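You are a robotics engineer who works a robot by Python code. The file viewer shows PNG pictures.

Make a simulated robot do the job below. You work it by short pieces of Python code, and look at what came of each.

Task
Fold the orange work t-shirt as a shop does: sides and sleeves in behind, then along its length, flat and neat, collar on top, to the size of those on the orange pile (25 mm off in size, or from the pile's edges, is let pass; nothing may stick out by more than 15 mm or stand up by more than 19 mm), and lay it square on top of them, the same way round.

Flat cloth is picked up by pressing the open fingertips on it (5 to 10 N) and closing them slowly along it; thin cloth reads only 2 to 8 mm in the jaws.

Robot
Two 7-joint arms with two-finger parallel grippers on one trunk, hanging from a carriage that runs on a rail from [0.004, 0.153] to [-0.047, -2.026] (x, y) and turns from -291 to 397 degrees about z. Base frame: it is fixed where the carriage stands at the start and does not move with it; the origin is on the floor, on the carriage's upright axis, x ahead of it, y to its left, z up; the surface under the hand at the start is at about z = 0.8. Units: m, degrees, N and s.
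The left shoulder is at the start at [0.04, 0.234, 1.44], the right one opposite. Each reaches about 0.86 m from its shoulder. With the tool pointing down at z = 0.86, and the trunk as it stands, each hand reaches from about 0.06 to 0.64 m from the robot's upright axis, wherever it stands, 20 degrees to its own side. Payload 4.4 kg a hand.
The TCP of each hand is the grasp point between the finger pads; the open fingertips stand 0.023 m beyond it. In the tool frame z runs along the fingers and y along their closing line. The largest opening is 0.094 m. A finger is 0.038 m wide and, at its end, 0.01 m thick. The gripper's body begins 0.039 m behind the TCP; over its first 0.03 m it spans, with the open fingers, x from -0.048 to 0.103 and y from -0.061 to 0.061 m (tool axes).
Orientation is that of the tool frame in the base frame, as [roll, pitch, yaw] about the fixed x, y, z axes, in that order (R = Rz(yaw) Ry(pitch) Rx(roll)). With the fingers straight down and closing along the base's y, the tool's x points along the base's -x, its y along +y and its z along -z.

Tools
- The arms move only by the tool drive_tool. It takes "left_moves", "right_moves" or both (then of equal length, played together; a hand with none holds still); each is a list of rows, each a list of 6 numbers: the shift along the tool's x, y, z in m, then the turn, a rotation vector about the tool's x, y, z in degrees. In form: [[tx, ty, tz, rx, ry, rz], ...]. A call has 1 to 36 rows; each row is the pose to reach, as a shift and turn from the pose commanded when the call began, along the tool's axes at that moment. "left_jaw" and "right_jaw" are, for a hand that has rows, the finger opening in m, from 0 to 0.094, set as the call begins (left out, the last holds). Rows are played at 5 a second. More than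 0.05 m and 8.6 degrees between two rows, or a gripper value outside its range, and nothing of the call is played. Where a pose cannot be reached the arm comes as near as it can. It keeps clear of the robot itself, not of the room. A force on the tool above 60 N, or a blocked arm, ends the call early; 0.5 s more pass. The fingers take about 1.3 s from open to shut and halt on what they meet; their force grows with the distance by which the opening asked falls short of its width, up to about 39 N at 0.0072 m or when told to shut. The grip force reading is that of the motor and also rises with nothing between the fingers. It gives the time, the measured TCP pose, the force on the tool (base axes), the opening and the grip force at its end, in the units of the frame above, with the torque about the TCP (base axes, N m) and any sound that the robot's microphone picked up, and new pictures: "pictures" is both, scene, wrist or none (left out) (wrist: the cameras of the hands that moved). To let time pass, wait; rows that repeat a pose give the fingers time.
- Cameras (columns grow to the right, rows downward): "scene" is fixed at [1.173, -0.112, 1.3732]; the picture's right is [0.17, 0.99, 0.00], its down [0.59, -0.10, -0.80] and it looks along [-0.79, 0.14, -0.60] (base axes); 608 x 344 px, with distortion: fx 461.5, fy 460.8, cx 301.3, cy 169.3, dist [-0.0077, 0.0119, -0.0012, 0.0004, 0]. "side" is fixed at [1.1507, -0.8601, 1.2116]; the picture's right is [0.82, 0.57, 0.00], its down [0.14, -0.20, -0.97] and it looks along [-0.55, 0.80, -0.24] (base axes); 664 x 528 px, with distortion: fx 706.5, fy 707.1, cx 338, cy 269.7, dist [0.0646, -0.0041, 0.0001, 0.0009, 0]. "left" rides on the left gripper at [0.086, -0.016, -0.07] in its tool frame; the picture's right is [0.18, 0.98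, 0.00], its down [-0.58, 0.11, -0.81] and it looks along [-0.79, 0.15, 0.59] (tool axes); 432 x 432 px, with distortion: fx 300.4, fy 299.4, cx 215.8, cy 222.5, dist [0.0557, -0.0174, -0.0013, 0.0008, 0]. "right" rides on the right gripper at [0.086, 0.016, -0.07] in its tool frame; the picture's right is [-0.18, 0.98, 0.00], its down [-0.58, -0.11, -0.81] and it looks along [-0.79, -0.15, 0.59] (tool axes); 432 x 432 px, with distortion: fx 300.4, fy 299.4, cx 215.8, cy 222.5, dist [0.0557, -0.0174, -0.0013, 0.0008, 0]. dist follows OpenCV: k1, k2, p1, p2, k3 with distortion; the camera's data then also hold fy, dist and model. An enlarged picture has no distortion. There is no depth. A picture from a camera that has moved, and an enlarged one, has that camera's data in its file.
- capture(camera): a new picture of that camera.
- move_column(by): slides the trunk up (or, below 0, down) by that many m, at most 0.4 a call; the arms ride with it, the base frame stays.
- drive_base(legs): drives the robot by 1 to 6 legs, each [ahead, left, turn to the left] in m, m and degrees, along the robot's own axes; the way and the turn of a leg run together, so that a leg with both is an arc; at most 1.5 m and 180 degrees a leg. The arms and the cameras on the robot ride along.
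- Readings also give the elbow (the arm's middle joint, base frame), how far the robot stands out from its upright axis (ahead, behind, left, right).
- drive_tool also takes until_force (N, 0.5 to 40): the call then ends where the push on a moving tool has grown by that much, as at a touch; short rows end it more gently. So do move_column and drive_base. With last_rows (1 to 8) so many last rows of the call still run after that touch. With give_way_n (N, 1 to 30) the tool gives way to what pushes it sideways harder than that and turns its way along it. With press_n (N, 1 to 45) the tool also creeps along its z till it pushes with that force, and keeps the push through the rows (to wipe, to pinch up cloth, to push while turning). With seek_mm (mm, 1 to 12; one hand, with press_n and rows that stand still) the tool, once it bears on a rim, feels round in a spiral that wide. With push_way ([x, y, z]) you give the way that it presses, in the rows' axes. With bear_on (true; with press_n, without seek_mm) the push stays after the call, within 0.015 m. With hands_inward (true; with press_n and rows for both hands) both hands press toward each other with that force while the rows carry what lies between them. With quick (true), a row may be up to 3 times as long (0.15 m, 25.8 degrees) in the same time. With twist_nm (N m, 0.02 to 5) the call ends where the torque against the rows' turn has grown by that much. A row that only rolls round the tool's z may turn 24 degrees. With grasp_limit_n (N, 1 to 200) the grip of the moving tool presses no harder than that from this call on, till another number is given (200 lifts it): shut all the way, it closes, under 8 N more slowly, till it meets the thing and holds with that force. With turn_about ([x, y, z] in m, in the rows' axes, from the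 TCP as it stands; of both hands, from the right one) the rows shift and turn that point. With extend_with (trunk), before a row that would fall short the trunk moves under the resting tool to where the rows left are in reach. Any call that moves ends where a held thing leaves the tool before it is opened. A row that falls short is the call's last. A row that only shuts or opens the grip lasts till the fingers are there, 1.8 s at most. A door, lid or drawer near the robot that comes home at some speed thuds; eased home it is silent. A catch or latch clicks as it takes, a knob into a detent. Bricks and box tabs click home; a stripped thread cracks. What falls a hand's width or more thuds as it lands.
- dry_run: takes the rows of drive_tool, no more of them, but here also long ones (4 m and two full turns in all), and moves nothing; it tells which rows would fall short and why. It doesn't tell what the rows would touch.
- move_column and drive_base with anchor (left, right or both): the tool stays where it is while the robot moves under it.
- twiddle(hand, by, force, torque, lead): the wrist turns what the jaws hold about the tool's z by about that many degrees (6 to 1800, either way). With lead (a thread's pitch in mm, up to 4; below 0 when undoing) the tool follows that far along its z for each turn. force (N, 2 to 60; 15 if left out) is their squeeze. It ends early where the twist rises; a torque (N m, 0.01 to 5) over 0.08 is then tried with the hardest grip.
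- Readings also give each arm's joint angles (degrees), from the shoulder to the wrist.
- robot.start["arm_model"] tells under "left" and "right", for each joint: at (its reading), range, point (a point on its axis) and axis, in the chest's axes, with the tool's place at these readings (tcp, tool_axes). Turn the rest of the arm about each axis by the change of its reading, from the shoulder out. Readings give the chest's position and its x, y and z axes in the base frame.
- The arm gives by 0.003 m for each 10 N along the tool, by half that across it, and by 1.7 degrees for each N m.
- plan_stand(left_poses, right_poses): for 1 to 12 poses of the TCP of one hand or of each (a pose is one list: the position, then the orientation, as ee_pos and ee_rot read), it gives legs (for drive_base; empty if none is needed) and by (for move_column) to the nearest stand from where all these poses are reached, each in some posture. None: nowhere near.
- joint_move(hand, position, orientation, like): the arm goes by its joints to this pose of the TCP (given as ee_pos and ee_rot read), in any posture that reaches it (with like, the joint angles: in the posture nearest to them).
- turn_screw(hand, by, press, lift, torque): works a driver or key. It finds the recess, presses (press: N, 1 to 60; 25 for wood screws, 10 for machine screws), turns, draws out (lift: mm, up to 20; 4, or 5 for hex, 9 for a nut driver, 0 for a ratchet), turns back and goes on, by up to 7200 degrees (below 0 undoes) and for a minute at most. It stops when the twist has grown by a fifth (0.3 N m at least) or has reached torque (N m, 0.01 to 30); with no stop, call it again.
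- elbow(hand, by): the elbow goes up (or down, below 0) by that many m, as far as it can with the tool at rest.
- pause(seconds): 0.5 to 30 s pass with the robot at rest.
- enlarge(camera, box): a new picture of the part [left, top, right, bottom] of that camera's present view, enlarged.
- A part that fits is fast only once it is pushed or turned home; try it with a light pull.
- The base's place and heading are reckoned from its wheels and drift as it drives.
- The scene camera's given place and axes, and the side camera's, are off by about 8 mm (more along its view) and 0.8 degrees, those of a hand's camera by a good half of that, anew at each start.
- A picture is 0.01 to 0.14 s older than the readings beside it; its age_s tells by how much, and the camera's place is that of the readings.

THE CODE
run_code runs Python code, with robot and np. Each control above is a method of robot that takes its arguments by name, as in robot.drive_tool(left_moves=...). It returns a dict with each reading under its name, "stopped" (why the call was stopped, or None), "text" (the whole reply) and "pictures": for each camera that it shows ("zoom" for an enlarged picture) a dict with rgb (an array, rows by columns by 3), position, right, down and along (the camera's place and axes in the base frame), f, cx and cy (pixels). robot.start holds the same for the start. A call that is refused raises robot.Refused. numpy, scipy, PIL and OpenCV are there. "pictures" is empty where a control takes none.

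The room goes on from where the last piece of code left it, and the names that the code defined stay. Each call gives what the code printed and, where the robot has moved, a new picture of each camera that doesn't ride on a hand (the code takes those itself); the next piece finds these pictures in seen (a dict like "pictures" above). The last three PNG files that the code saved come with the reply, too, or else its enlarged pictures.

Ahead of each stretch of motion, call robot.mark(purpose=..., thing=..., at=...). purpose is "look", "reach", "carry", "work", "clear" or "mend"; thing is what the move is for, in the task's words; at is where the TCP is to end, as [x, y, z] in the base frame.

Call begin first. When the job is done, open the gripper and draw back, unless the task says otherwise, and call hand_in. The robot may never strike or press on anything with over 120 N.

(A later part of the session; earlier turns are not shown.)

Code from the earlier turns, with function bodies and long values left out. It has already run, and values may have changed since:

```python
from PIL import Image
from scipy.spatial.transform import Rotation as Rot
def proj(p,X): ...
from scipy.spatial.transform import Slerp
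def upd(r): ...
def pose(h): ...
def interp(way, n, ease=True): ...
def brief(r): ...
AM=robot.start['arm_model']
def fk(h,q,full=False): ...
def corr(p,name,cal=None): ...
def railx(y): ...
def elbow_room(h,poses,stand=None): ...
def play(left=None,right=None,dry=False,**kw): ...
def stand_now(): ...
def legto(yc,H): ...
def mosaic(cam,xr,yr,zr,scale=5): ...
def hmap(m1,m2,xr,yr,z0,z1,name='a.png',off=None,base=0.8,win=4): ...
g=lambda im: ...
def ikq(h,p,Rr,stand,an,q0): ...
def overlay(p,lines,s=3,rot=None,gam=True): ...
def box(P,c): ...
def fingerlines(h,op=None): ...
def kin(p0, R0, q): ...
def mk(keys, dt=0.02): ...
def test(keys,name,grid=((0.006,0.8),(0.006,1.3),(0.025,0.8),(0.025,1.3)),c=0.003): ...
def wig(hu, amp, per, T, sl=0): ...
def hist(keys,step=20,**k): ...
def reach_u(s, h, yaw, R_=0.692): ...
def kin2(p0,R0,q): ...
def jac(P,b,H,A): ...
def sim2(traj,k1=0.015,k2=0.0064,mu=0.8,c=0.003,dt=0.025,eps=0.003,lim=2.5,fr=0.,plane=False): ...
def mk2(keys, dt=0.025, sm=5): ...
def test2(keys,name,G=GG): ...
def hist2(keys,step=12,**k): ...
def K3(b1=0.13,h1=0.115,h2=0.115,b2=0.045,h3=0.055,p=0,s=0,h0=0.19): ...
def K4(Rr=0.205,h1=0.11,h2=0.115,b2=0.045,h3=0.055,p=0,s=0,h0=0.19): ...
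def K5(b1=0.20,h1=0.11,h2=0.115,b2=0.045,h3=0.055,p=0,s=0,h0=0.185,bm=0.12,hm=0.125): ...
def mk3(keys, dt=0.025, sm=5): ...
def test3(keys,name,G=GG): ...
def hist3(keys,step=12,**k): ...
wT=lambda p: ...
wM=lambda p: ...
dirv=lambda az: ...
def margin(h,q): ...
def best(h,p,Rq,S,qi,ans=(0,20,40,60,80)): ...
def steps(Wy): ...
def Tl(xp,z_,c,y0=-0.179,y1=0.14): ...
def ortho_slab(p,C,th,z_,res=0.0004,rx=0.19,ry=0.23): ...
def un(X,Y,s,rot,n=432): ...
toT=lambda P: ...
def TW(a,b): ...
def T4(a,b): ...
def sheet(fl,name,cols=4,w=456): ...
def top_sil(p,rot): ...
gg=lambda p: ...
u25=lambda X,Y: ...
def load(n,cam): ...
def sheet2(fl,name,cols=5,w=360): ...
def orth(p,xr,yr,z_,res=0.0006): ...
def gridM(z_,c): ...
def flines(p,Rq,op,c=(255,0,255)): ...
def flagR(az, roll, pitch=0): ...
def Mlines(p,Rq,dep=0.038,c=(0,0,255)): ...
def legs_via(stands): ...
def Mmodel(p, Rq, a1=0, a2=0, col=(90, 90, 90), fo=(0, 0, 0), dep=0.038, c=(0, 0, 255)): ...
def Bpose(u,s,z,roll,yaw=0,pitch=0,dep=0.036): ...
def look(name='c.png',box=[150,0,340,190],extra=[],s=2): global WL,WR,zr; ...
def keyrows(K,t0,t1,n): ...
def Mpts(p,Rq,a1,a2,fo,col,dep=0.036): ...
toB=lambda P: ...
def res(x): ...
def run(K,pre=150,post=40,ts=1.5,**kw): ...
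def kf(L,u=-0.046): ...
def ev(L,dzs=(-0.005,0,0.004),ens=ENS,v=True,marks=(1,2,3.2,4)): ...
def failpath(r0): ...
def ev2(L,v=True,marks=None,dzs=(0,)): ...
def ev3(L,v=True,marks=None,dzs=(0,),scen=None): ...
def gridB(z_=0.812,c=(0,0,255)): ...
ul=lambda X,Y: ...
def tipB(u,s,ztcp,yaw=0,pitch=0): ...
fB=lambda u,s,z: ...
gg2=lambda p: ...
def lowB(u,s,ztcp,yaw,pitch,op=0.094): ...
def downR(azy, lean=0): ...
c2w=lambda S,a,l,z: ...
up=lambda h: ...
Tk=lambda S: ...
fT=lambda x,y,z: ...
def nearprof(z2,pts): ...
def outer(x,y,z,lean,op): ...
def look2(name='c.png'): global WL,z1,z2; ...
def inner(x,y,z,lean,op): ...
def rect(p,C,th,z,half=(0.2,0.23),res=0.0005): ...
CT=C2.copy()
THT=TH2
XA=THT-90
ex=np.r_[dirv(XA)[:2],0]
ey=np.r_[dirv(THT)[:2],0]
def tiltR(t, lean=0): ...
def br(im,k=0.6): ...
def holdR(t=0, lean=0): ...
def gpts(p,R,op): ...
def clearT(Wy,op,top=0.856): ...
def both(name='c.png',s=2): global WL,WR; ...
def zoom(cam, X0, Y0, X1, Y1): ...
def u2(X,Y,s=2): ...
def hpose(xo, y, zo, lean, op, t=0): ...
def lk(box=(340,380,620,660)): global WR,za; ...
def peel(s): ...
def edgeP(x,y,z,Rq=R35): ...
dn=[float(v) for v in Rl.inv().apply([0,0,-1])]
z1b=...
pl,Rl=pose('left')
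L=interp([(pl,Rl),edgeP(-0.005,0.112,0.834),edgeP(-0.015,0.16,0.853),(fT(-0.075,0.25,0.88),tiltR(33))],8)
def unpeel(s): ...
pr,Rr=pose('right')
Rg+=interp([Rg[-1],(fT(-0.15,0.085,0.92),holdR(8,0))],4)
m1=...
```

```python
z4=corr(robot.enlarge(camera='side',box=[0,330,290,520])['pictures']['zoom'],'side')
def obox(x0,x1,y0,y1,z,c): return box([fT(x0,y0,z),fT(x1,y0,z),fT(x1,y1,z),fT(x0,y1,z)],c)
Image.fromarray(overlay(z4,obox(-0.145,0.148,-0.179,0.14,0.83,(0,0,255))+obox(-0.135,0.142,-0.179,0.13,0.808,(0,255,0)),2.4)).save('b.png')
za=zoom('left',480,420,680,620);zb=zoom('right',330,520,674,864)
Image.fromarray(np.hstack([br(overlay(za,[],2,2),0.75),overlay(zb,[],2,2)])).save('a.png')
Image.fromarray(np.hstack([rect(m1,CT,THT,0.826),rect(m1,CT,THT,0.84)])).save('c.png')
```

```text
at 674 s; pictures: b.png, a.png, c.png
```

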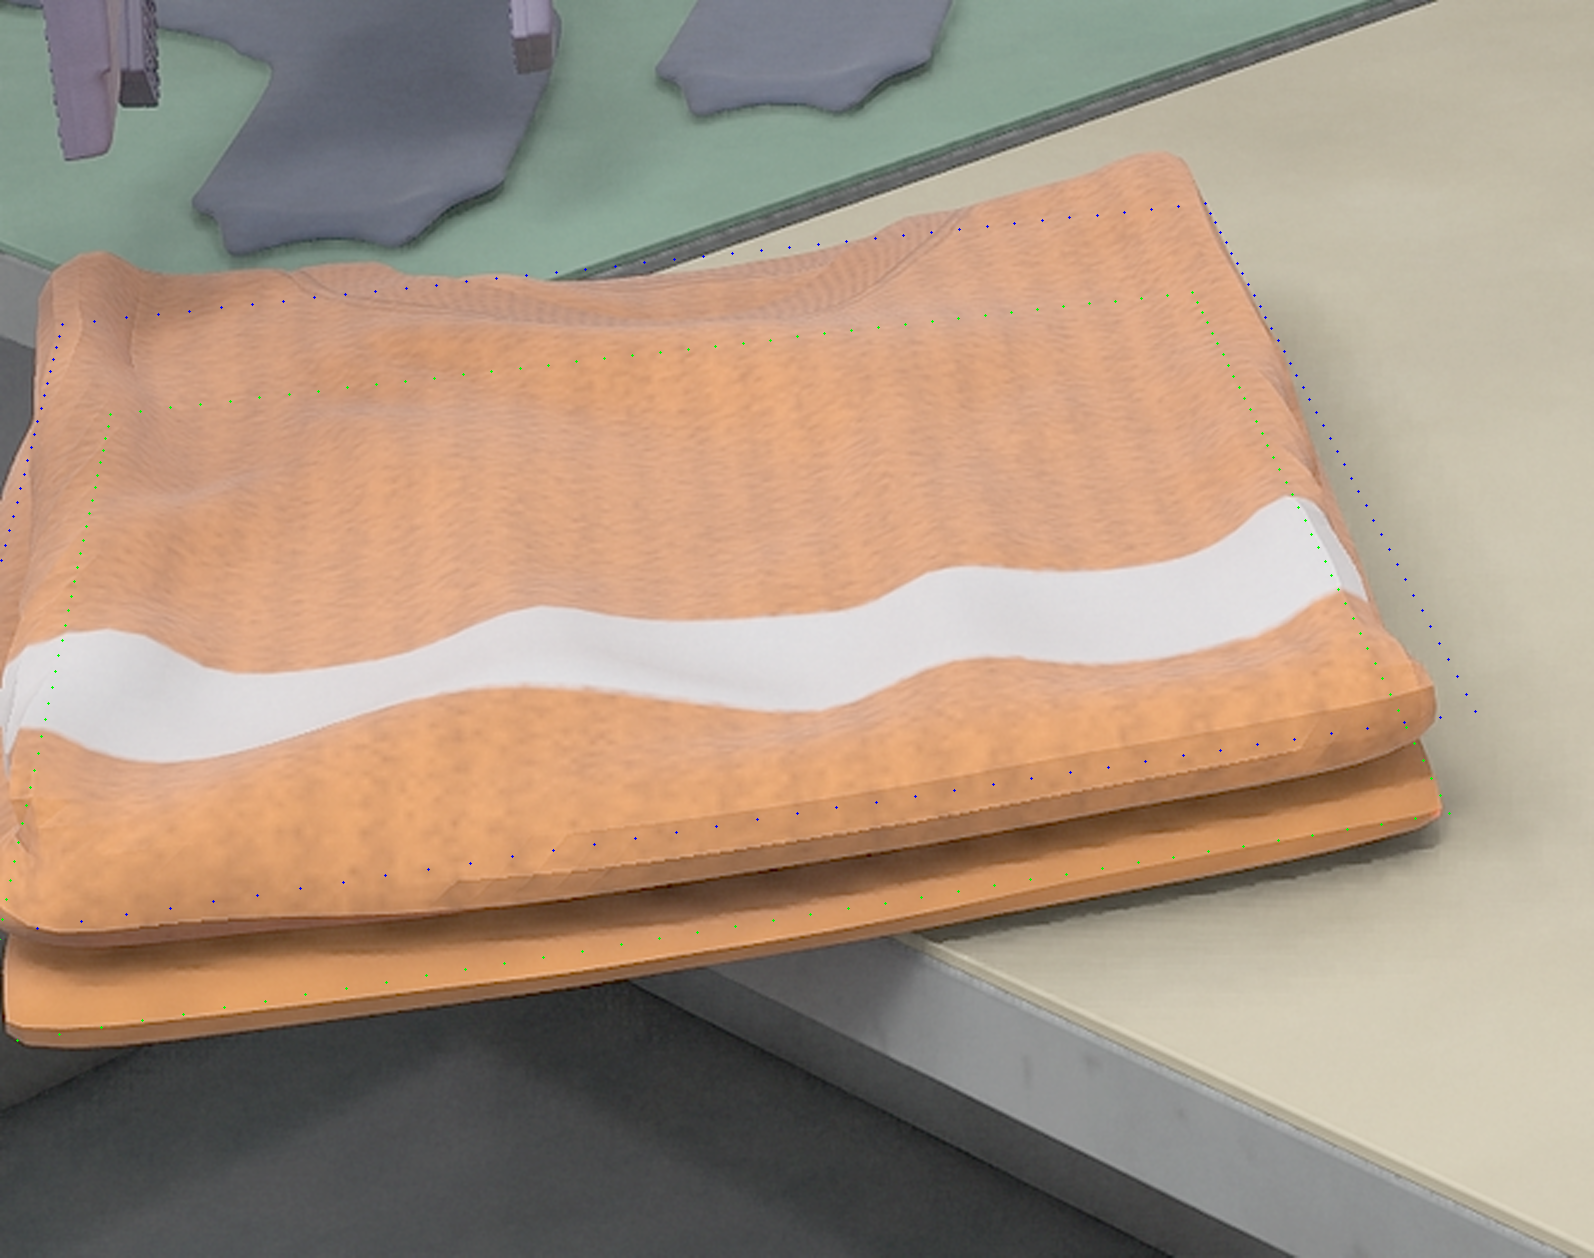

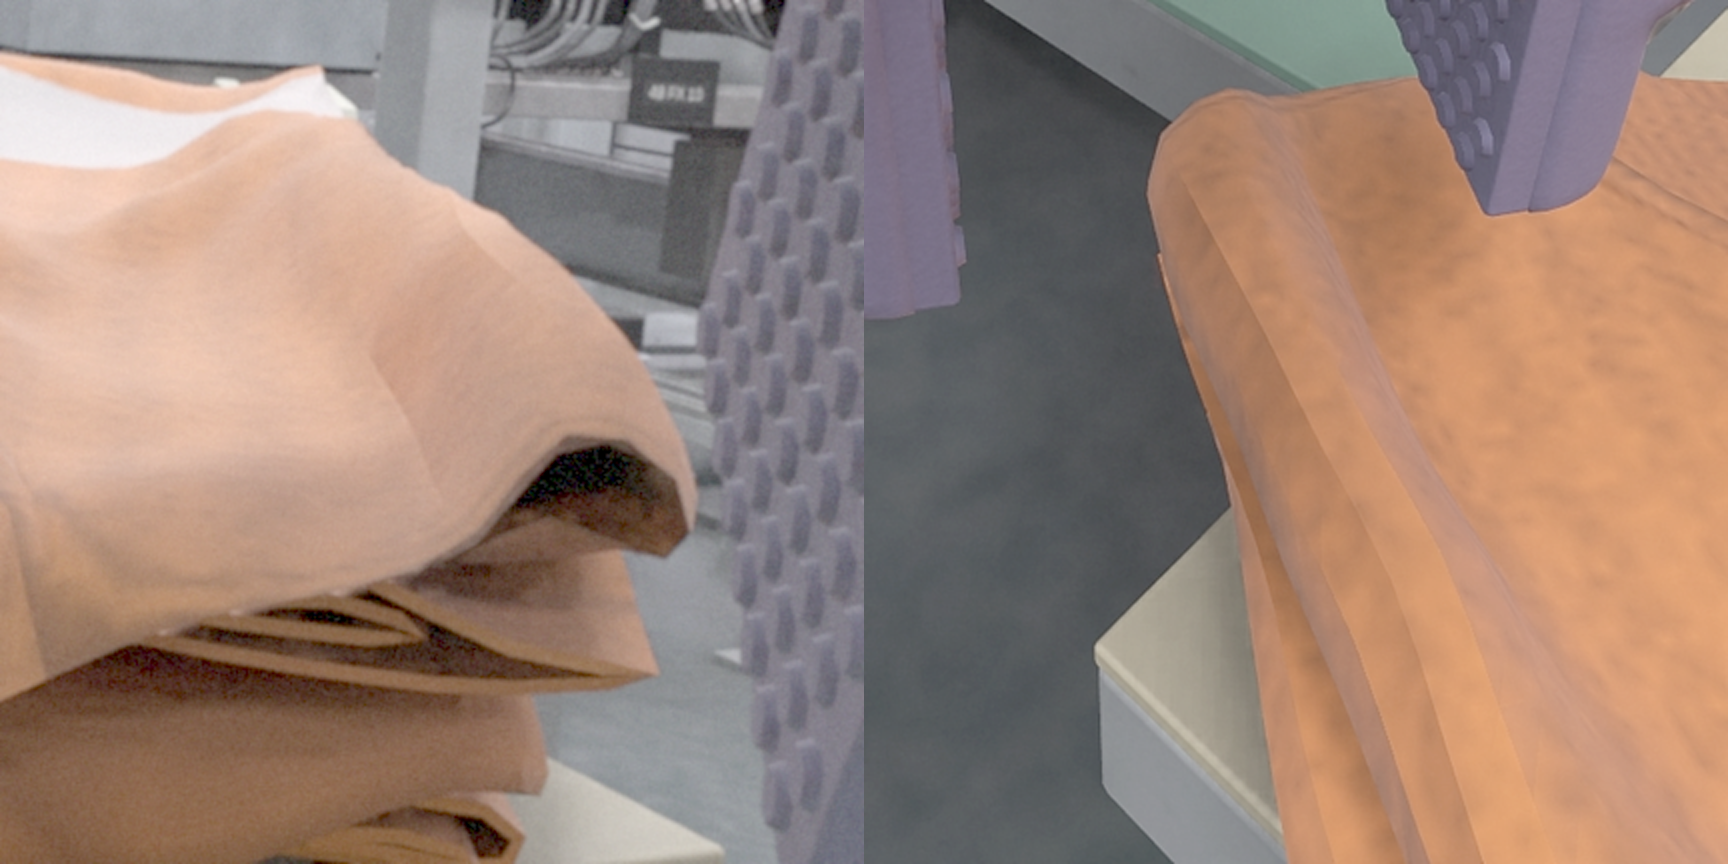

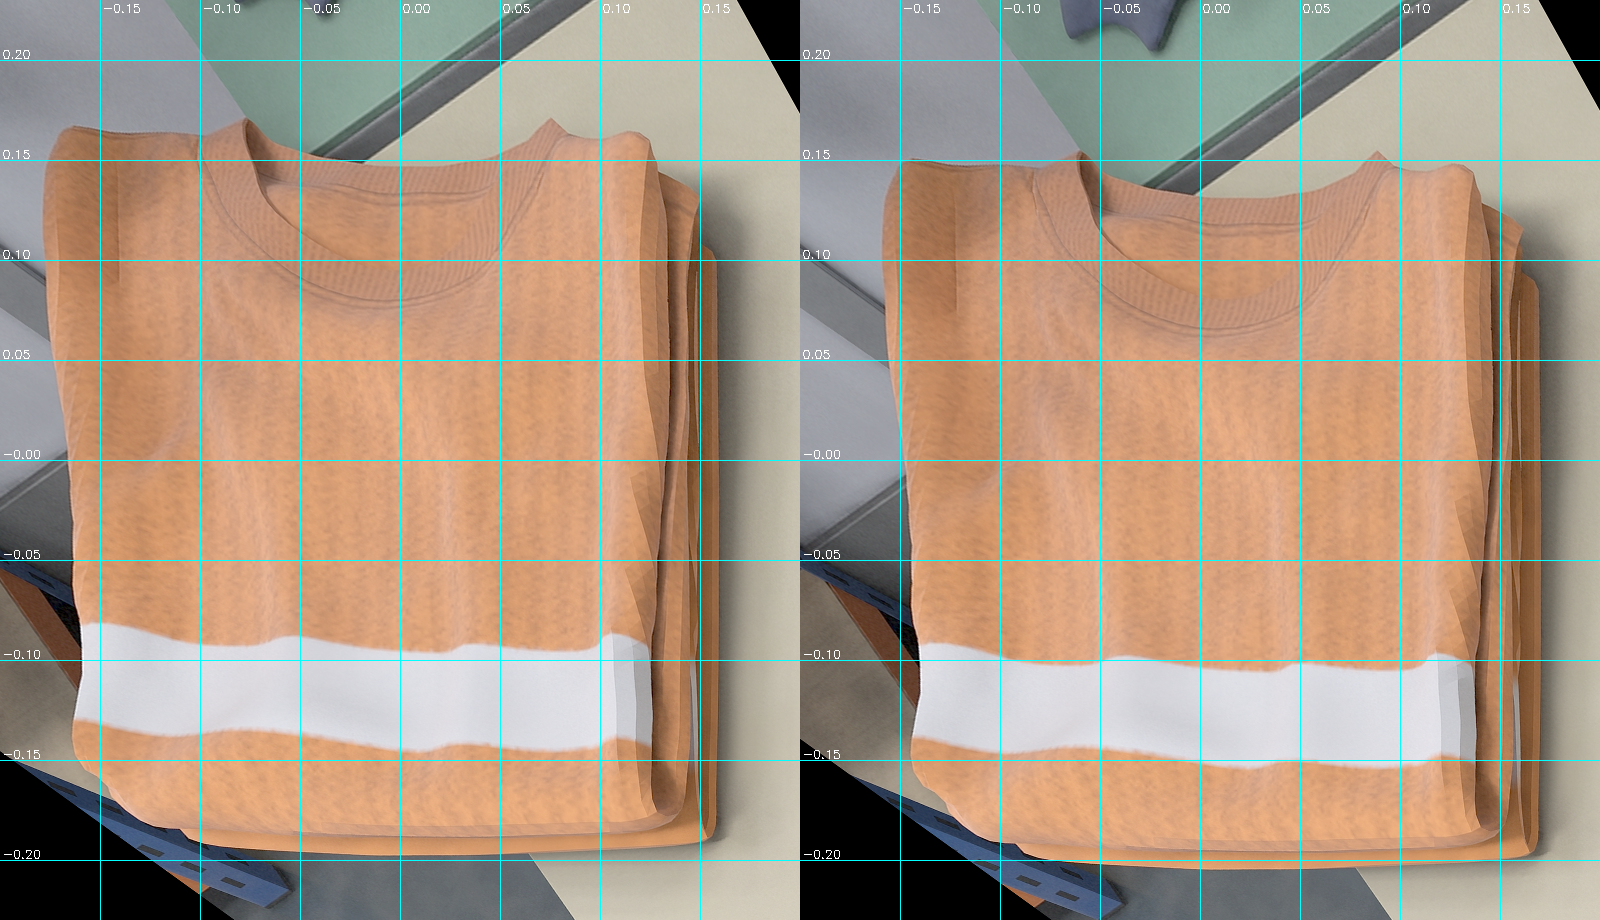

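```python
print(AM['left']['range'])
Rg0=flagR(XA,0);print(Rg0.as_matrix().round(2))
G=fT(-0.122,-0.03,0.8145);PG=fT(-0.20,-0.03,0.825)
for S in((-0.628,10.5,1.257),(-0.78,0,1.257),(-0.85,-10,1.257)):
    print(S)
    for an in(-20,0,20,40):
        for P in(PG,G):
            q=ikq('left',P,Rg0,S,an,[20,10,-20,70,0,-40,0]);c=np.array([railx(S[0]),S[0],S[2]]);Rc=Rot.from_euler('z',S[1],degrees=True)
            Pq,A,pts=fk('left',q,True);print('  ',an,q.round(0),'elbow',(c+Rc.apply(pts[3])).round(3),'err',np.linalg.norm(c+Rc.apply(Pq)-P).round(3))
```

```text
[[-66.0, 170.0], [-23.0, 147.0], [-147.0, 147.0], [2.0, 144.0], [-164.0, 164.0], [-115.0, 115.0], [-172.0, 172.0]]
[[-0.8  -0.    0.59]
 [ 0.59  0.    0.8 ]
 [-0.    1.   -0.  ]]
(-0.628, 10.5, 1.257)
   -20 [ -10.   -8.  -36.   87. -104.  -80.    6.] elbow [-0.041 -0.468  0.89 ] err 0.0
   -20 [  -7.  -10.  -23.   84. -106.  -67.    9.] elbow [-0.017 -0.471  0.89 ] err 0.0
   0 [ -1.   1. -51.  87. -90. -94.   5.] elbow [-0.    -0.405  0.882] err 0.0
   0 [ -0.   0. -38.  84. -91. -81.   7.] elbow [ 0.007 -0.403  0.882] err 0.0
   20 [  10.    8.  -67.   87.  -76. -109.    6.] elbow [ 0.056 -0.356  0.89 ] err 0.0
   20 [  9.   9. -55.  84. -77. -95.   8.] elbow [ 0.049 -0.344  0.89 ] err 0.0
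   40 [  23.   11.  -85.   87.  -59. -122.   13.] elbow [ 0.12  -0.325  0.913] err 0.0
   40 [  20.   14.  -72.   84.  -62. -109.   13.] elbow [ 0.104 -0.302  0.913] err 0.0
(-0.78, 0, 1.257)
   -20 [ -20.   -9.   -3.  102. -105.  -55.    9.] elbow [-0.074 -0.606  0.899] err 0.0
   -20 [ -11.  -13.   13.   96. -110.  -40.   13.] elbow [-0.018 -0.626  0.892] err 0.0
   0 [-17.   5. -16. 102. -92. -71.   7.] elbow [-0.061 -0.52   0.891] err 0.0
   0 [-13.   0.  -1.  96. -95. -55.   8.] elbow [-0.028 -0.544  0.885] err 0.0
   20 [-11.  19. -31. 102. -81. -87.   8.] elbow [-0.023 -0.442  0.899] err 0.0
   20 [-10.  14. -16.  96. -83. -71.   9.] elbow [-0.014 -0.464  0.892] err 0.0
   40 [  -1.   30.  -49.  102.  -69. -103.   12.] elbow [ 0.035 -0.381  0.919] err 0.0
   40 [ -4.  27. -33.  96. -71. -86.  12.] elbow [ 0.022 -0.393  0.913] err 0.0
(-0.85, -10, 1.257)
   -20 [ -20.  -20.   27.  107. -113.  -34.   18.] elbow [-0.052 -0.722  0.911] err 0.0
   -20 [  -6.  -19.   43.   99. -124.  -21.   26.] elbow [ 0.026 -0.725  0.896] err 0.0
   0 [-25.  -6.  12. 107. -97. -50.  11.] elbow [-0.072 -0.635  0.905] err 0.0
   0 [ -15.   -8.   27.   99. -101.  -36.   13.] elbow [-0.012 -0.65   0.889] err 0.0
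   20 [-26.   9.  -1. 107. -86. -67.  11.] elbow [-0.063 -0.545  0.911] err 0.0
   20 [-19.   6.  13.  99. -87. -52.  11.] elbow [-0.025 -0.566  0.896] err 0.0
   40 [-24.  24. -15. 107. -76. -84.  13.] elbow [-0.027 -0.464  0.929] err 0.0
   40 [-21.  20.  -1.  99. -77. -68.  14.] elbow [-0.013 -0.485  0.916] err 0.0
at 674 s; pictures: none, as the robot has not moved
```

```python
def Tst(S): return np.array([railx(S[0]),S[0],S[2]]),Rot.from_euler('z',S[1],degrees=True)
def ride(P,S0,S1):
    c0,R0_=Tst(S0);c1_,R1_=Tst(S1);D=R1_*R0_.inv();return (c1_+D.apply(P[0]-c0),D*P[1])
S0=stand_now();S1=(-0.78,0,S0[2])
P1=(fT(-0.24,-0.03,0.945),flagR(XA,0,-15))
P1n=ride(P1,S1,S0);print(P1n[0],toT(P1n[0]))
pl,Rl=pose('left');pr,Rr=pose('right')
Rpark=Rot.from_euler('z',-30,degrees=True)*holdR(22,0)
PR=(c2w(S0,0.42,-0.2,-0.23),Rpark);print(PR[0])
mid=(np.array([0.185,-0.25,0.935]),Slerp([0,1],Rot.concatenate([Rl,P1n[1]]))(0.35))
print(np.degrees((Rl.inv()*P1n[1]).magnitude()))
n=17
L=interp([(pl,Rl),mid,P1n],n);Rg=interp([(pr,Rr),(pr+[0.0,-0.08,0.05],holdR(12,0)),PR],13);Rg+=[Rg[-1]]*(n-13)
print(steps([(pl,Rl)]+L),steps([(pr,Rr)]+Rg))
print(clearT(L,0.094));print([round(float(gpts(*w,0.094)[:,2].min()),3) for w in L])
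print([round(float(np.linalg.norm(gpts(*a,0.094)[:,None]-gpts(*b,0.04)[None],axis=2).min()),3) for a,b in zip(L,Rg)])
print(elbow_room('left',L,S0));print(play(L,Rg,dry=True))
```

```text
[ 0.26744994 -0.3098762   0.945     ] [-0.1034  0.1322  0.945 ]
[ 0.43484364 -0.75083957  1.0269    ]
84.23293739415367
(np.float64(0.0125), np.float64(6.36)) (np.float64(0.0428), np.float64(3.99))
[0.042, 0.041, 0.04, 0.041, 0.042, 0.045, 0.043, 0.036, 0.033, 0.03, 0.025, 0.023, 0.024, 0.025, 0.026, 0.027, 0.028]
[0.853, 0.857, 0.861, 0.867, 0.874, 0.881, 0.884, 0.882, 0.88, 0.879, 0.879, 0.879, 0.88, 0.881, 0.882, 0.883, 0.884]
[0.118, 0.131, 0.145, 0.169, 0.202, 0.235, 0.267, 0.294, 0.316, 0.332, 0.346, 0.358, 0.366, 0.357, 0.351, 0.347, 0.342]
reach max 0.351, elbow y max -0.016, z min 0.884
left hand would fall short: row 5, 6, 7, 8, 9, 10, 11, 12, 13, 14, 15, 16, 17 (row 5: joint 4 at its end (1 is at the shoulder); short by 0.003 m and 1.0 degrees; the last pose is in reach with the trunk moved by 0.05 m; with extend_with the robot looks for a place from which the rows are in reach)
False
at 674 s; pictures: scene, side
```

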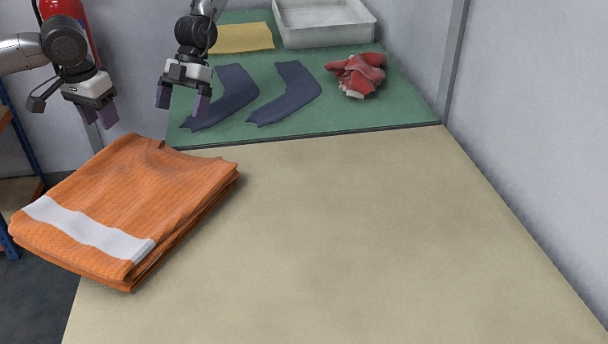

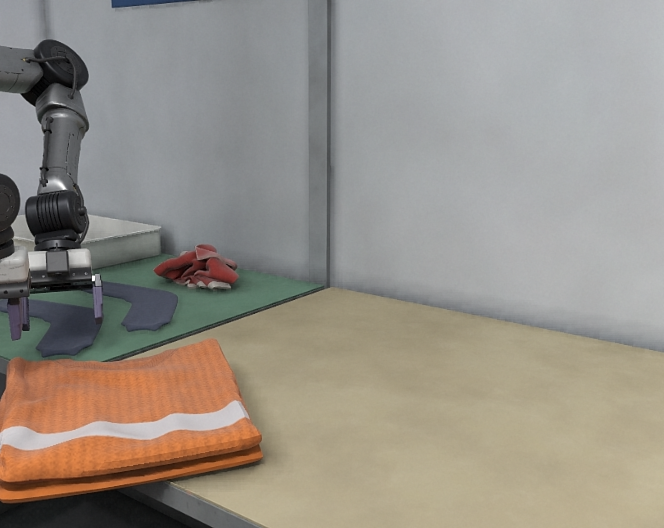

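```python
S0=stand_now();Sa=(S0[0],S0[1],S0[2]+0.06);S1=(-0.78,0,Sa[2])
pl=pose('left');pr=pose('right')
Wl=[ride(pl,S0,(Sa[0]+(S1[0]-Sa[0])*t,Sa[1]*(1-t),Sa[2])) for t in np.linspace(0,1,6)];print(clearT(Wl,0.094),Wl[-1][0])
robot.mark(purpose='reach',thing='near edge of the folded t-shirt and the pile shirt under it',at=[float(x) for x in G])
r=upd(robot.move_column(by=0.06));brief(r)
r=upd(robot.drive_base(legs=[legto(-0.78,0)]));brief(r)
S1=stand_now();print(S1)
```

```text
[0.085, 0.065, 0.054, 0.054, 0.054, 0.054] [ 0.25598758 -0.41252879  0.9393    ]
stopped: None t 675.4
left [0.1886, -0.2188, 0.9389] [-179.9, 33.1, 143.9] F [0.1, -0.9, 1.8] open 0.094 grip 0.2 q [54.4, 91.3, -108.6, 129.5, 37.7, -18.2, 16.6] elb [-0.074, -0.021, 1.297]
right [0.277, -0.3757, 0.9791] [-179.8, 7.8, -36.1] F [1.0, -1.2, 1.2] open 0.0396 grip 0.1 q [56.8, -8.9, -86.8, 88.4, -118.6, 90.5, 141.2] elb [0.352, -0.71, 1.119]
base [-0.0128, -0.6277, 10.5] chest [-0.0148, -0.6299, 1.3171]
stopped: None t 677.3
left [0.2557, -0.4113, 0.9391] [-179.9, 33.1, 133.6] F [0.0, -0.1, 2.2] open 0.094 grip 0.0 q [54.4, 91.3, -108.6, 129.6, 37.5, -18.2, 16.9] elb [0.033, -0.17, 1.297]
right [0.3147, -0.5815, 0.9798] [-179.7, 7.8, -46.3] F [0.8, 0.6, -1.5] open 0.0396 grip 0.0 q [56.8, -8.9, -86.7, 88.5, -118.5, 90.6, 141.2] elb [0.329, -0.925, 1.119]
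base [-0.0172, -0.7807, 0.0] chest [-0.0179, -0.7794, 1.3171]
(np.float64(-0.7794), np.float64(0.06875490241335827), np.float64(1.3171))
at 677 s; pictures: scene, side
```

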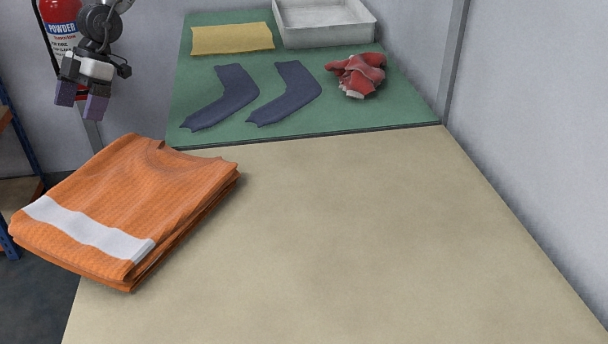

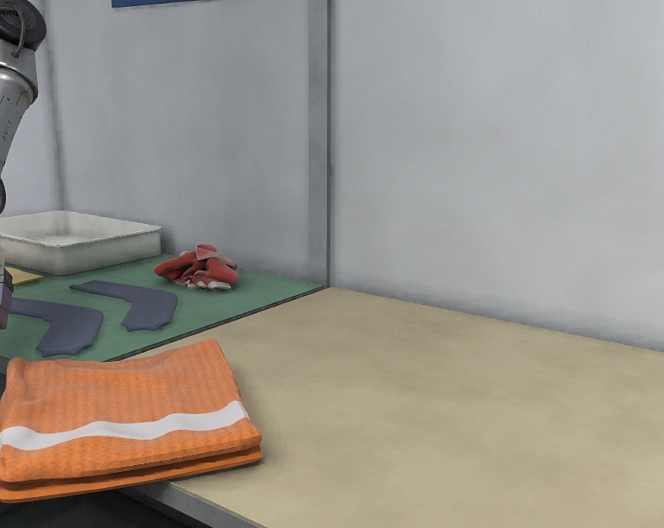

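```python
pl,Rl=pose('left');pr,Rr=pose('right')
PG=(fT(-0.205,-0.03,0.822),flagR(XA,0,0))
Rpark=Rot.from_euler('z',-40,degrees=True)*holdR(22,0)
PR=(c2w(S1,0.43,-0.2,-0.25),Rpark);print(PR[0])
sl=Slerp([0,1],Rot.concatenate([Rl,PG[1]]));print(np.degrees((Rl.inv()*PG[1]).magnitude()))
n=20
L=interp([(pl,Rl),(fT(-0.225,0.04,0.905),sl(0.4)),(fT(-0.235,-0.015,0.85),sl(0.8)),PG],n);Rg=interp([(pr,Rr),PR],12);Rg+=[Rg[-1]]*(n-12)
print(steps([(pl,Rl)]+L),steps([(pr,Rr)]+Rg))
print(clearT(L,0.094));print(clearT(Rg,0.04))
print([round(float(np.linalg.norm(gpts(*a,0.094)[:,None]-gpts(*b,0.04)[None],axis=2).min()),3) for a,b in zip(L,Rg)])
def tableclear(Wy,op):
    out=[]
    for p,R in Wy:
        Q=gpts(p,R,op);d=np.linalg.norm(np.maximum(0,np.c_[0.26-Q[:,0],-0.38-Q[:,1],Q[:,2]-0.8]),axis=1);out.append(round(float(d.min()),3))
    return out
print(tableclear(L,0.094))
print(elbow_room('left',L,S1));ok=play(L,Rg,dry=True)
```

```text
[ 0.41241665 -0.97888386  1.0671    ]
97.84590116137434
(np.float64(0.0126), np.float64(6.27)) (np.float64(0.0445), np.float64(3.53))
[0.053, 0.053, 0.052, 0.052, 0.052, 0.052, 0.053, 0.053, 0.052, 0.05, 0.048, 0.047, 0.046, 0.046, 0.047, 0.042, 0.037, 0.032, 0.028, 0.022]
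[0.157, 0.173, 0.194, 0.218, 0.245, 0.275, 0.309, 0.344, 0.378, 0.409, 0.434, 0.454, 0.454, 0.454, 0.454, 0.454, 0.454, 0.454, 0.454, 0.454]
[0.123, 0.146, 0.174, 0.204, 0.237, 0.272, 0.307, 0.336, 0.36, 0.382, 0.401, 0.417, 0.411, 0.405, 0.394, 0.393, 0.394, 0.395, 0.397, 0.399]
[0.109, 0.109, 0.109, 0.109, 0.109, 0.11, 0.111, 0.11, 0.108, 0.106, 0.105, 0.105, 0.105, 0.106, 0.107, 0.1, 0.093, 0.087, 0.082, 0.078]
reach max 0.547, elbow y max -0.170, z min 0.944
every row is in reach
at 677 s; pictures: scene, side
```

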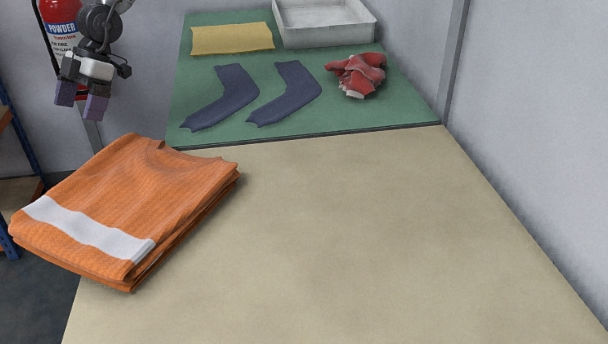

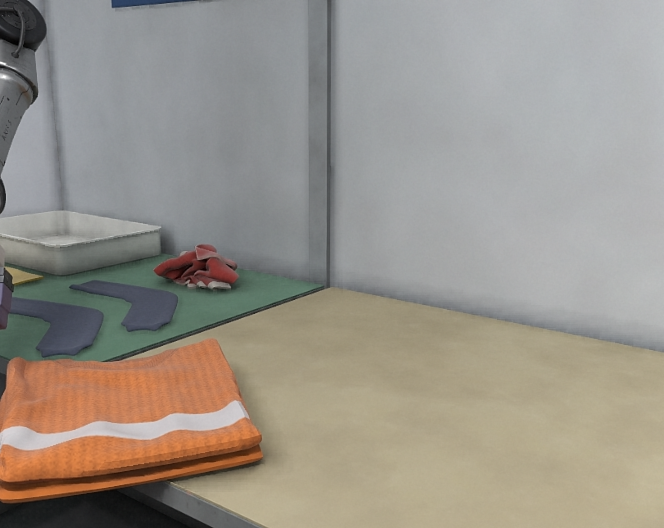

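```python
if ok:
    r=play(L,Rg)
    WL=corr(robot.capture(camera='left')['pictures']['left'],'left')
    Image.fromarray(overlay(WL,obox(-0.135,0.142,-0.179,0.179,0.80,(0,255,0))+obox(-0.135,0.142,-0.179,0.179,0.8187,(0,0,255)),3,1)).save('a.png')
```

```text
stopped: None t 681.6
left [0.3376, -0.4888, 0.8214] [89.9, 0.0, 143.5] F [0.9, -2.8, 1.3] open 0.094 grip 0.0 q [14.2, 31.7, -75.2, 88.2, -51.9, -115.0, 30.2] elb [0.112, -0.374, 0.995]
right [0.4116, -0.9797, 1.0671] [-179.8, 21.9, -76.4] F [0.8, -0.1, -1.2] open 0.0396 grip 0.1 q [52.8, 53.1, -60.5, 118.1, -94.3, 82.8, 134.5] elb [0.229, -1.2969, 1.18]
base [-0.0172, -0.781, 0.0] chest [-0.0181, -0.78, 1.3171]
at 682 s; pictures: scene, side, a.png
```

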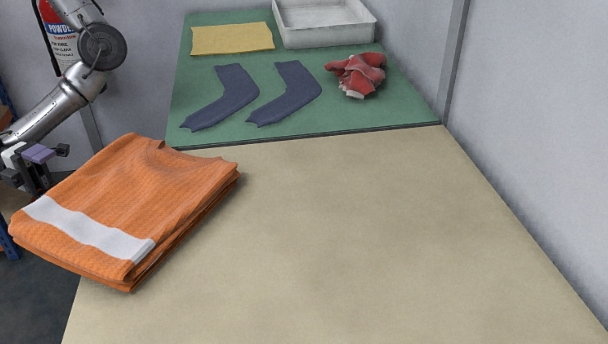

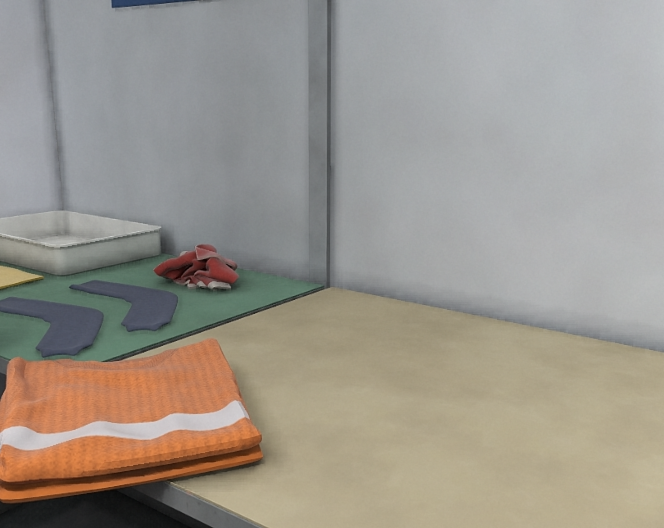

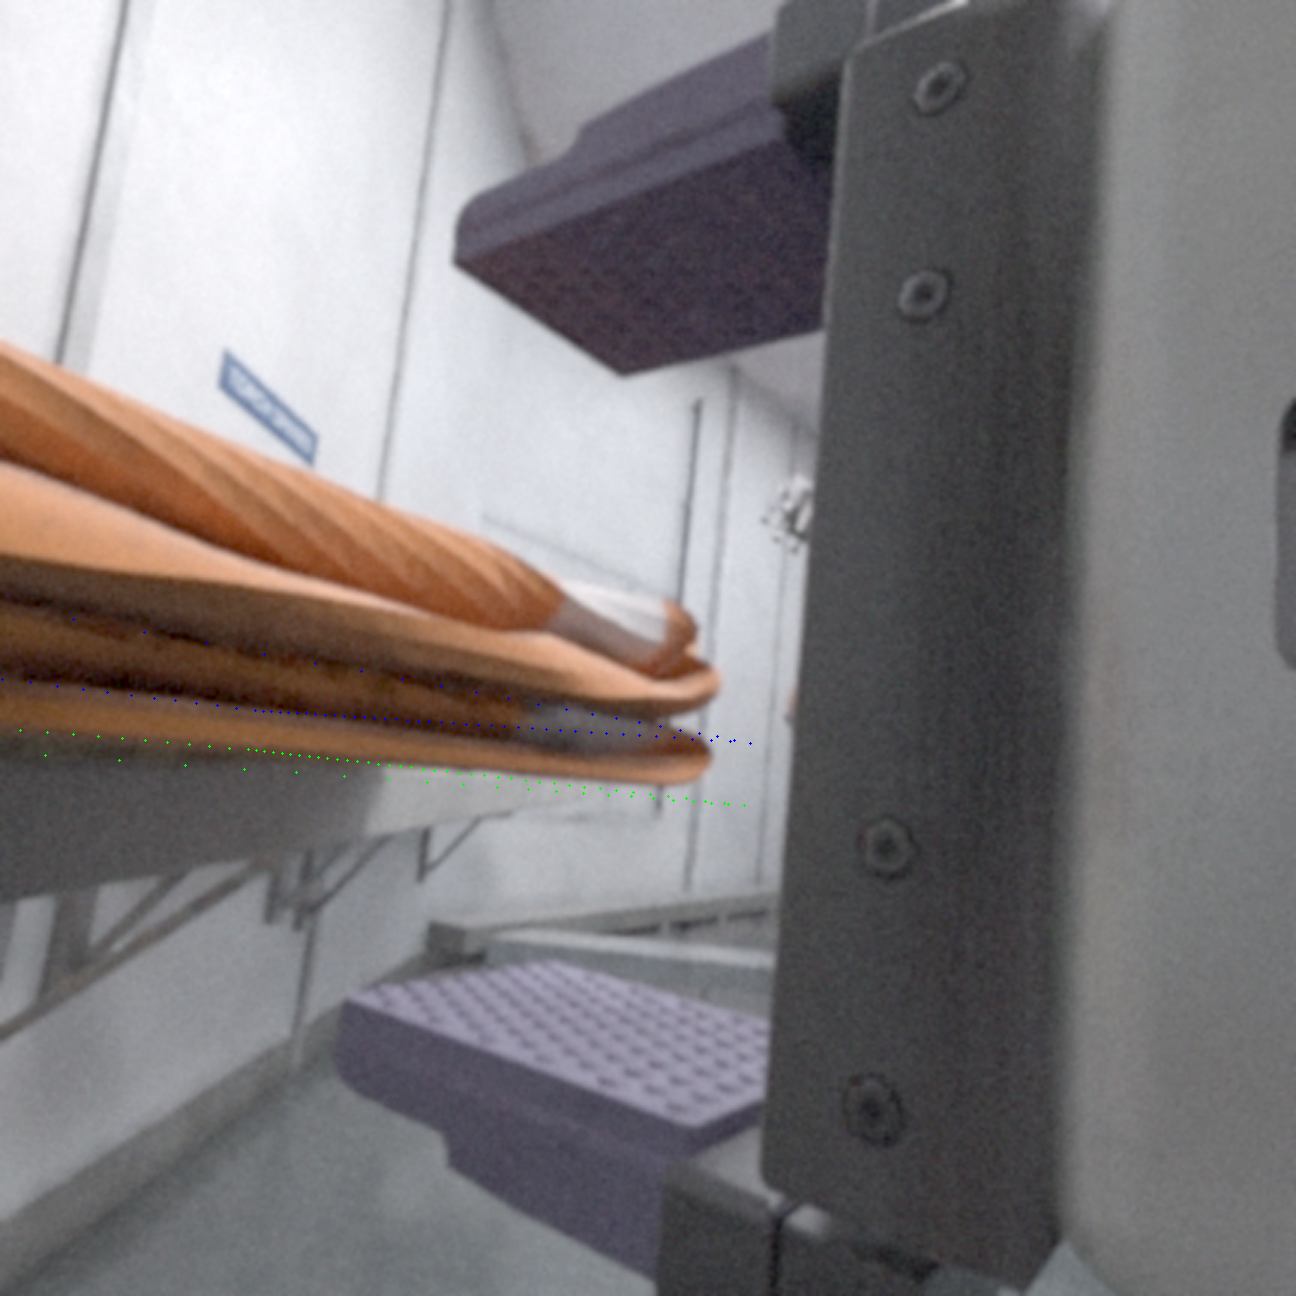

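```python
zs_=corr(robot.enlarge(camera='scene',box=[0,125,130,225])['pictures']['zoom'],'scene')
Image.fromarray(overlay(zs_,fingerlines('left'),2.2)).save('b.png')
def u1(X,Y,s=3): return np.array([431-((Y+.5)/s-.5),(X+.5)/s-.5])
print(proj(WL,fT(-0.135,-0.179,0.8)),u1(746,805))
for xx in(-0.135,-0.13,-0.125):
    for yy in(-0.175,-0.17):
        uv=proj(WL,fT(xx,yy,0.809))[0];print(xx,yy,((uv[1]+.5)*3).round(),((431-uv[0]+.5)*3).round())
```

```text
[[162.96425452 247.73070987]] [163.         248.33333333]
-0.135 -0.175 740.0 774.0
-0.135 -0.17 732.0 773.0
-0.13 -0.175 726.0 773.0
-0.13 -0.17 717.0 772.0
-0.125 -0.175 712.0 772.0
-0.125 -0.17 703.0 771.0
at 682 s; pictures: b.png
```

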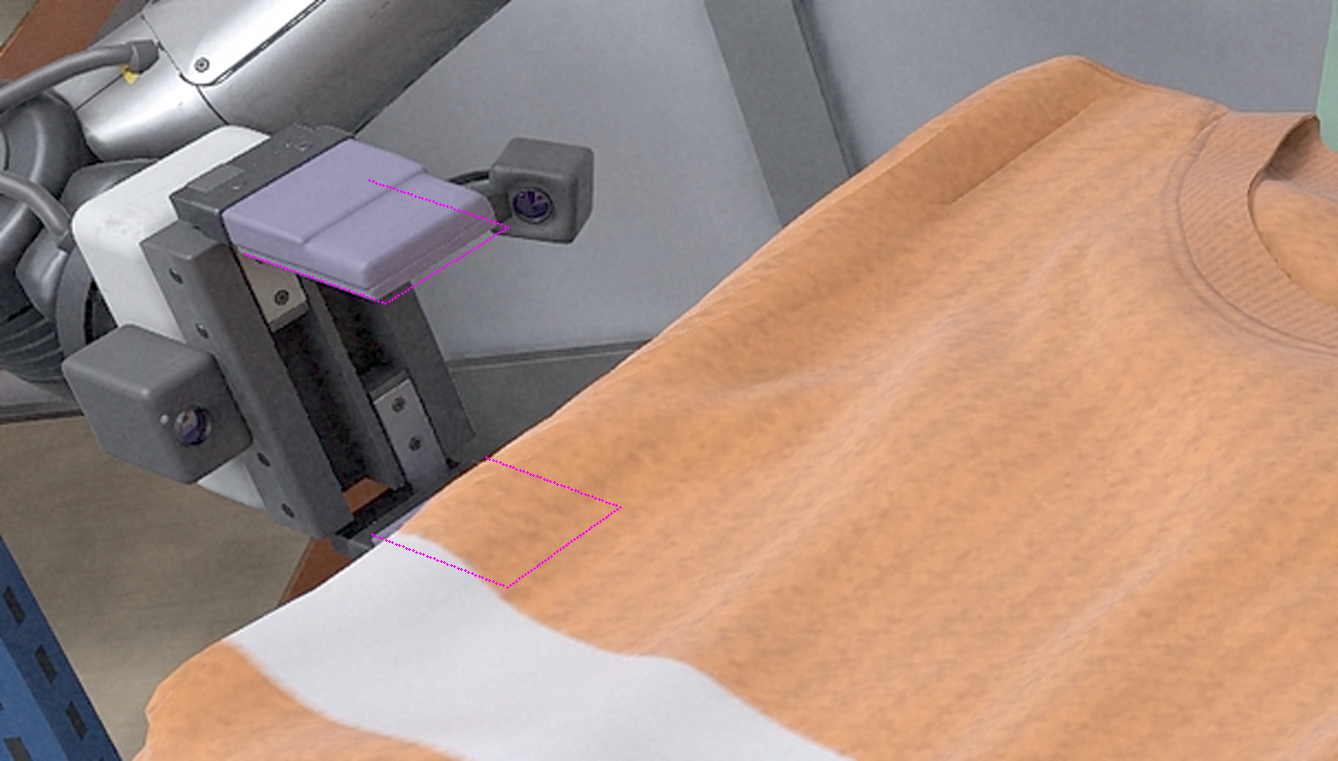

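```python
Gp=(fT(-0.120,-0.028,0.8152),flagR(XA,0,0))
L=interp([pose('left'),(fT(-0.16,-0.028,0.818),Gp[1]),Gp],6)
print(tableclear(L,0.094))
if play(L,dry=True):
    robot.mark(purpose='reach',thing='near edge of the folded t-shirt and the pile shirt under it',at=[float(x) for x in Gp[0]])
    r=play(L)
    r=play([Gp],left_jaw=0.0)
    WL=corr(robot.capture(camera='left')['pictures']['left'],'left')
    Image.fromarray(overlay(WL,[],2,1)).save('a.png')
    zs_=corr(robot.enlarge(camera='scene',box=[0,110,270,305])['pictures']['zoom'],'scene');Image.fromarray(overlay(zs_,[],2.2)).save('b.png')
```

```text
[0.071, 0.058, 0.041, 0.026, 0.014, 0.006]
every row is in reach
stopped: None t 683.3
left [0.3862, -0.4177, 0.8158] [90.1, 0.1, 143.5] F [1.4, -3.0, -0.1] open 0.094 grip 0.2 q [10.3, 33.8, -60.2, 82.4, -55.2, -99.4, 29.9] elb [0.095, -0.359, 0.999]
right [0.4117, -0.9797, 1.0669] [-179.8, 21.9, -76.4] F [0.6, -0.6, 0.5] open 0.0396 grip 0.1 q [52.8, 53.1, -60.5, 118.1, -94.3, 82.8, 134.5] elb [0.228, -1.297, 1.18]
base [-0.0172, -0.781, 0.0] chest [-0.018, -0.78, 1.3174]
stopped: None t 684.4
left [0.3868, -0.4186, 0.8149] [90.0, 0.1, 143.9] F [-0.2, -4.2, 3.7] open 0.0342 grip 0.1 q [10.4, 33.4, -60.1, 82.0, -55.2, -99.6, 29.9] elb [0.096, -0.362, 0.998]
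right [0.4116, -0.9795, 1.0669] [-179.8, 21.9, -76.4] F [0.6, -0.6, 0.6] open 0.0396 grip 0.1 q [52.8, 53.1, -60.5, 118.1, -94.3, 82.8, 134.5] elb [0.228, -1.297, 1.18]
base [-0.0172, -0.781, 0.0] chest [-0.018, -0.7799, 1.3174]
at 685 s; pictures: scene, side, a.png, b.png
```

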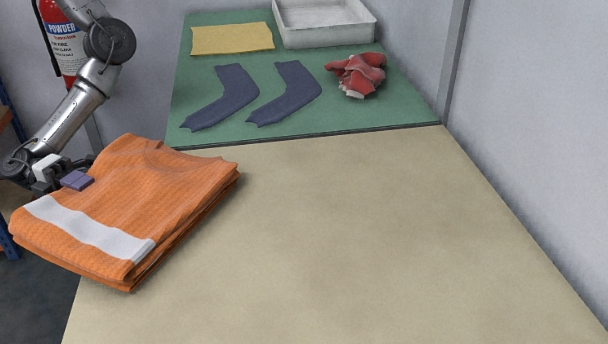

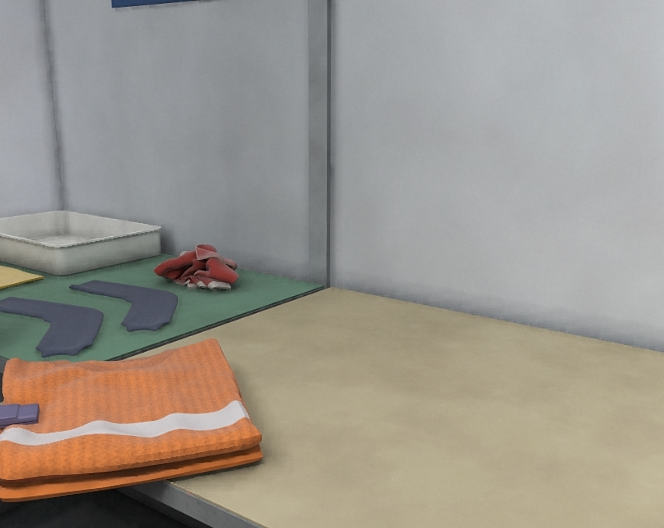

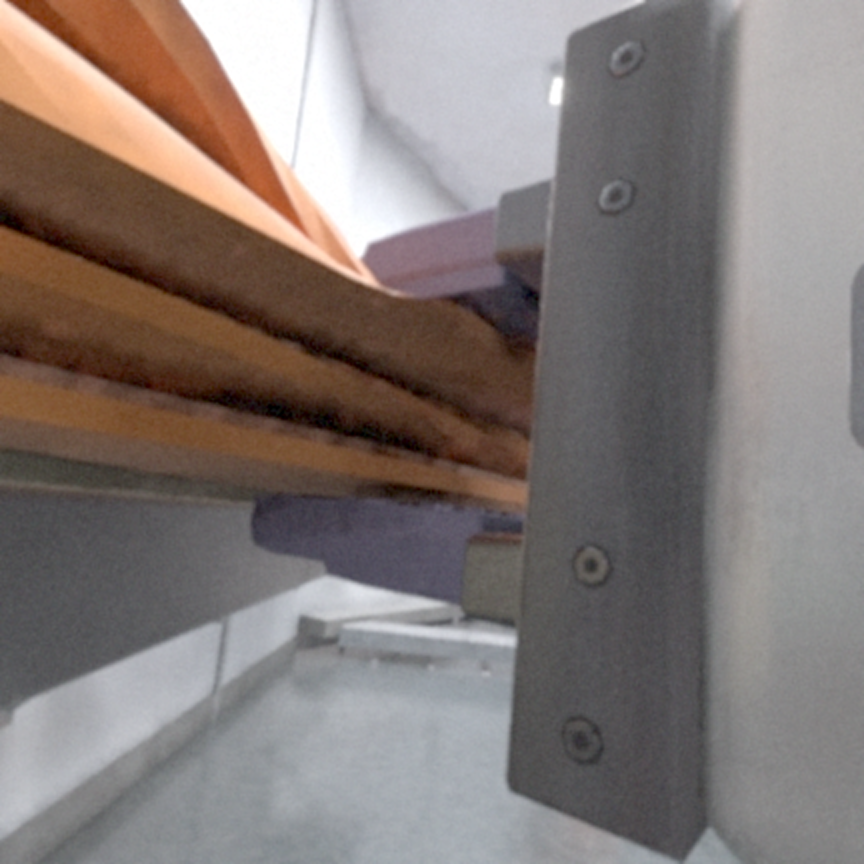

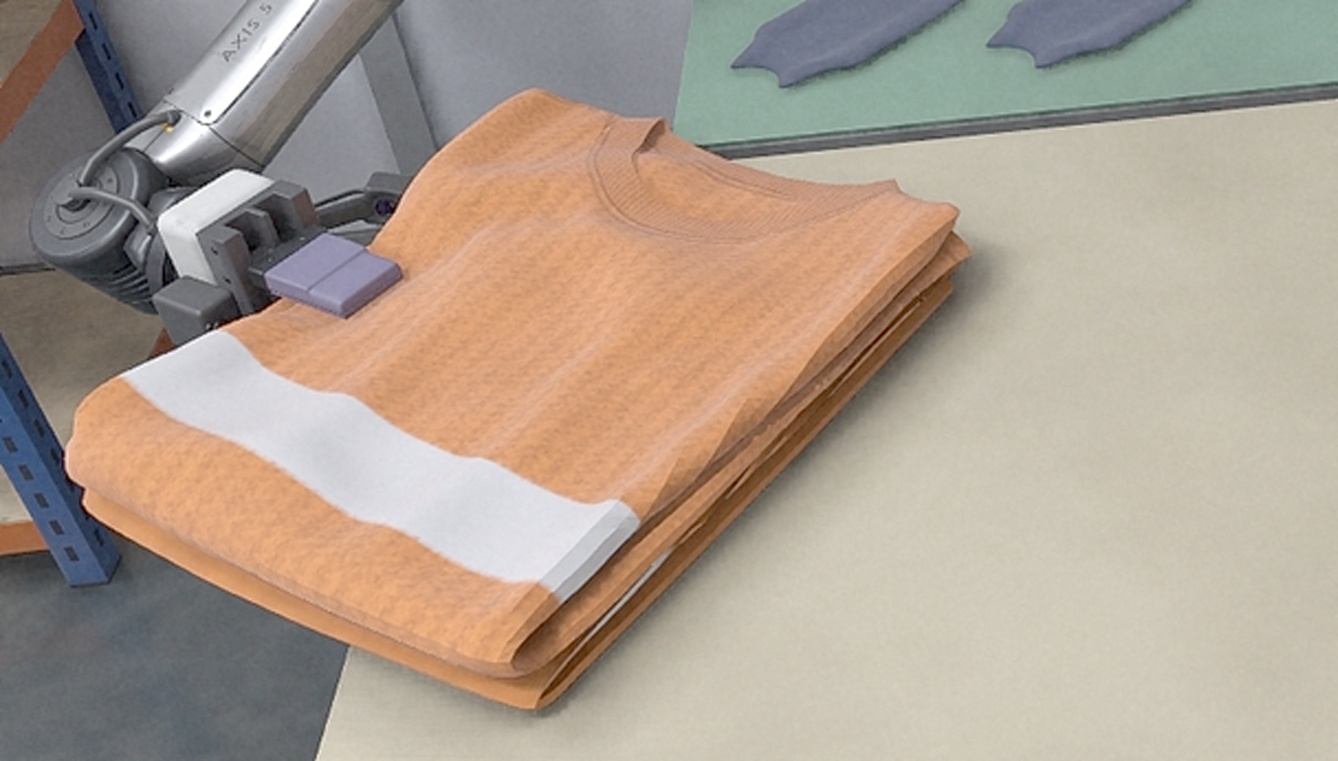

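```python
p0=Gp[0]
L=[(p0+[0,dy,dz],flagR(XA,0,pt)) for dy,dz,pt in((0,0,0),(-0.001,0.002,0.3),(-0.002,0.007,1),(-0.003,0.016,1.6),(-0.003,0.028,2),(-0.003,0.040,2),(-0.003,0.050,2),(-0.003,0.055,2))]
if play(L,dry=True):
    robot.mark(purpose='carry',thing='folded orange t-shirt on the top pile shirt, to the pile',at=[1.06,-0.155,0.863])
    r=play(L)
    WL=corr(robot.capture(camera='left')['pictures']['left'],'left')
    Image.fromarray(overlay(WL,[],2,1)).save('a.png')
    zs_=corr(robot.enlarge(camera='scene',box=[0,90,270,305])['pictures']['zoom'],'scene');Image.fromarray(overlay(zs_,[],2.2)).save('b.png')
    z4=corr(robot.enlarge(camera='side',box=[0,290,290,500])['pictures']['zoom'],'side');Image.fromarray(overlay(z4,[],2)).save('c.png')
    print(r['left_ft_torque'] if 'left_ft_torque' in r else [k for k in r if 'torq' in k])
```

```text
every row is in reach
stopped: None t 689.3
left [0.387, -0.4217, 0.8697] [88.9, -0.2, 143.6] F [1.9, -2.8, -2.6] open 0.0264 grip 38.8 q [8.6, 37.0, -56.2, 93.8, -57.4, -102.0, 21.0] elb [0.086, -0.341, 1.009]
right [0.4115, -0.9798, 1.0669] [-179.8, 21.9, -76.4] F [-1.0, 0.3, 0.7] open 0.0396 grip 0.0 q [52.8, 53.1, -60.5, 118.1, -94.3, 82.8, 134.5] elb [0.228, -1.297, 1.18]
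base [-0.0172, -0.781, 0.0] chest [-0.0181, -0.78, 1.3172]
['left_torque', 'right_torque']
at 691 s; pictures: scene, side, a.png, b.png, c.png
```

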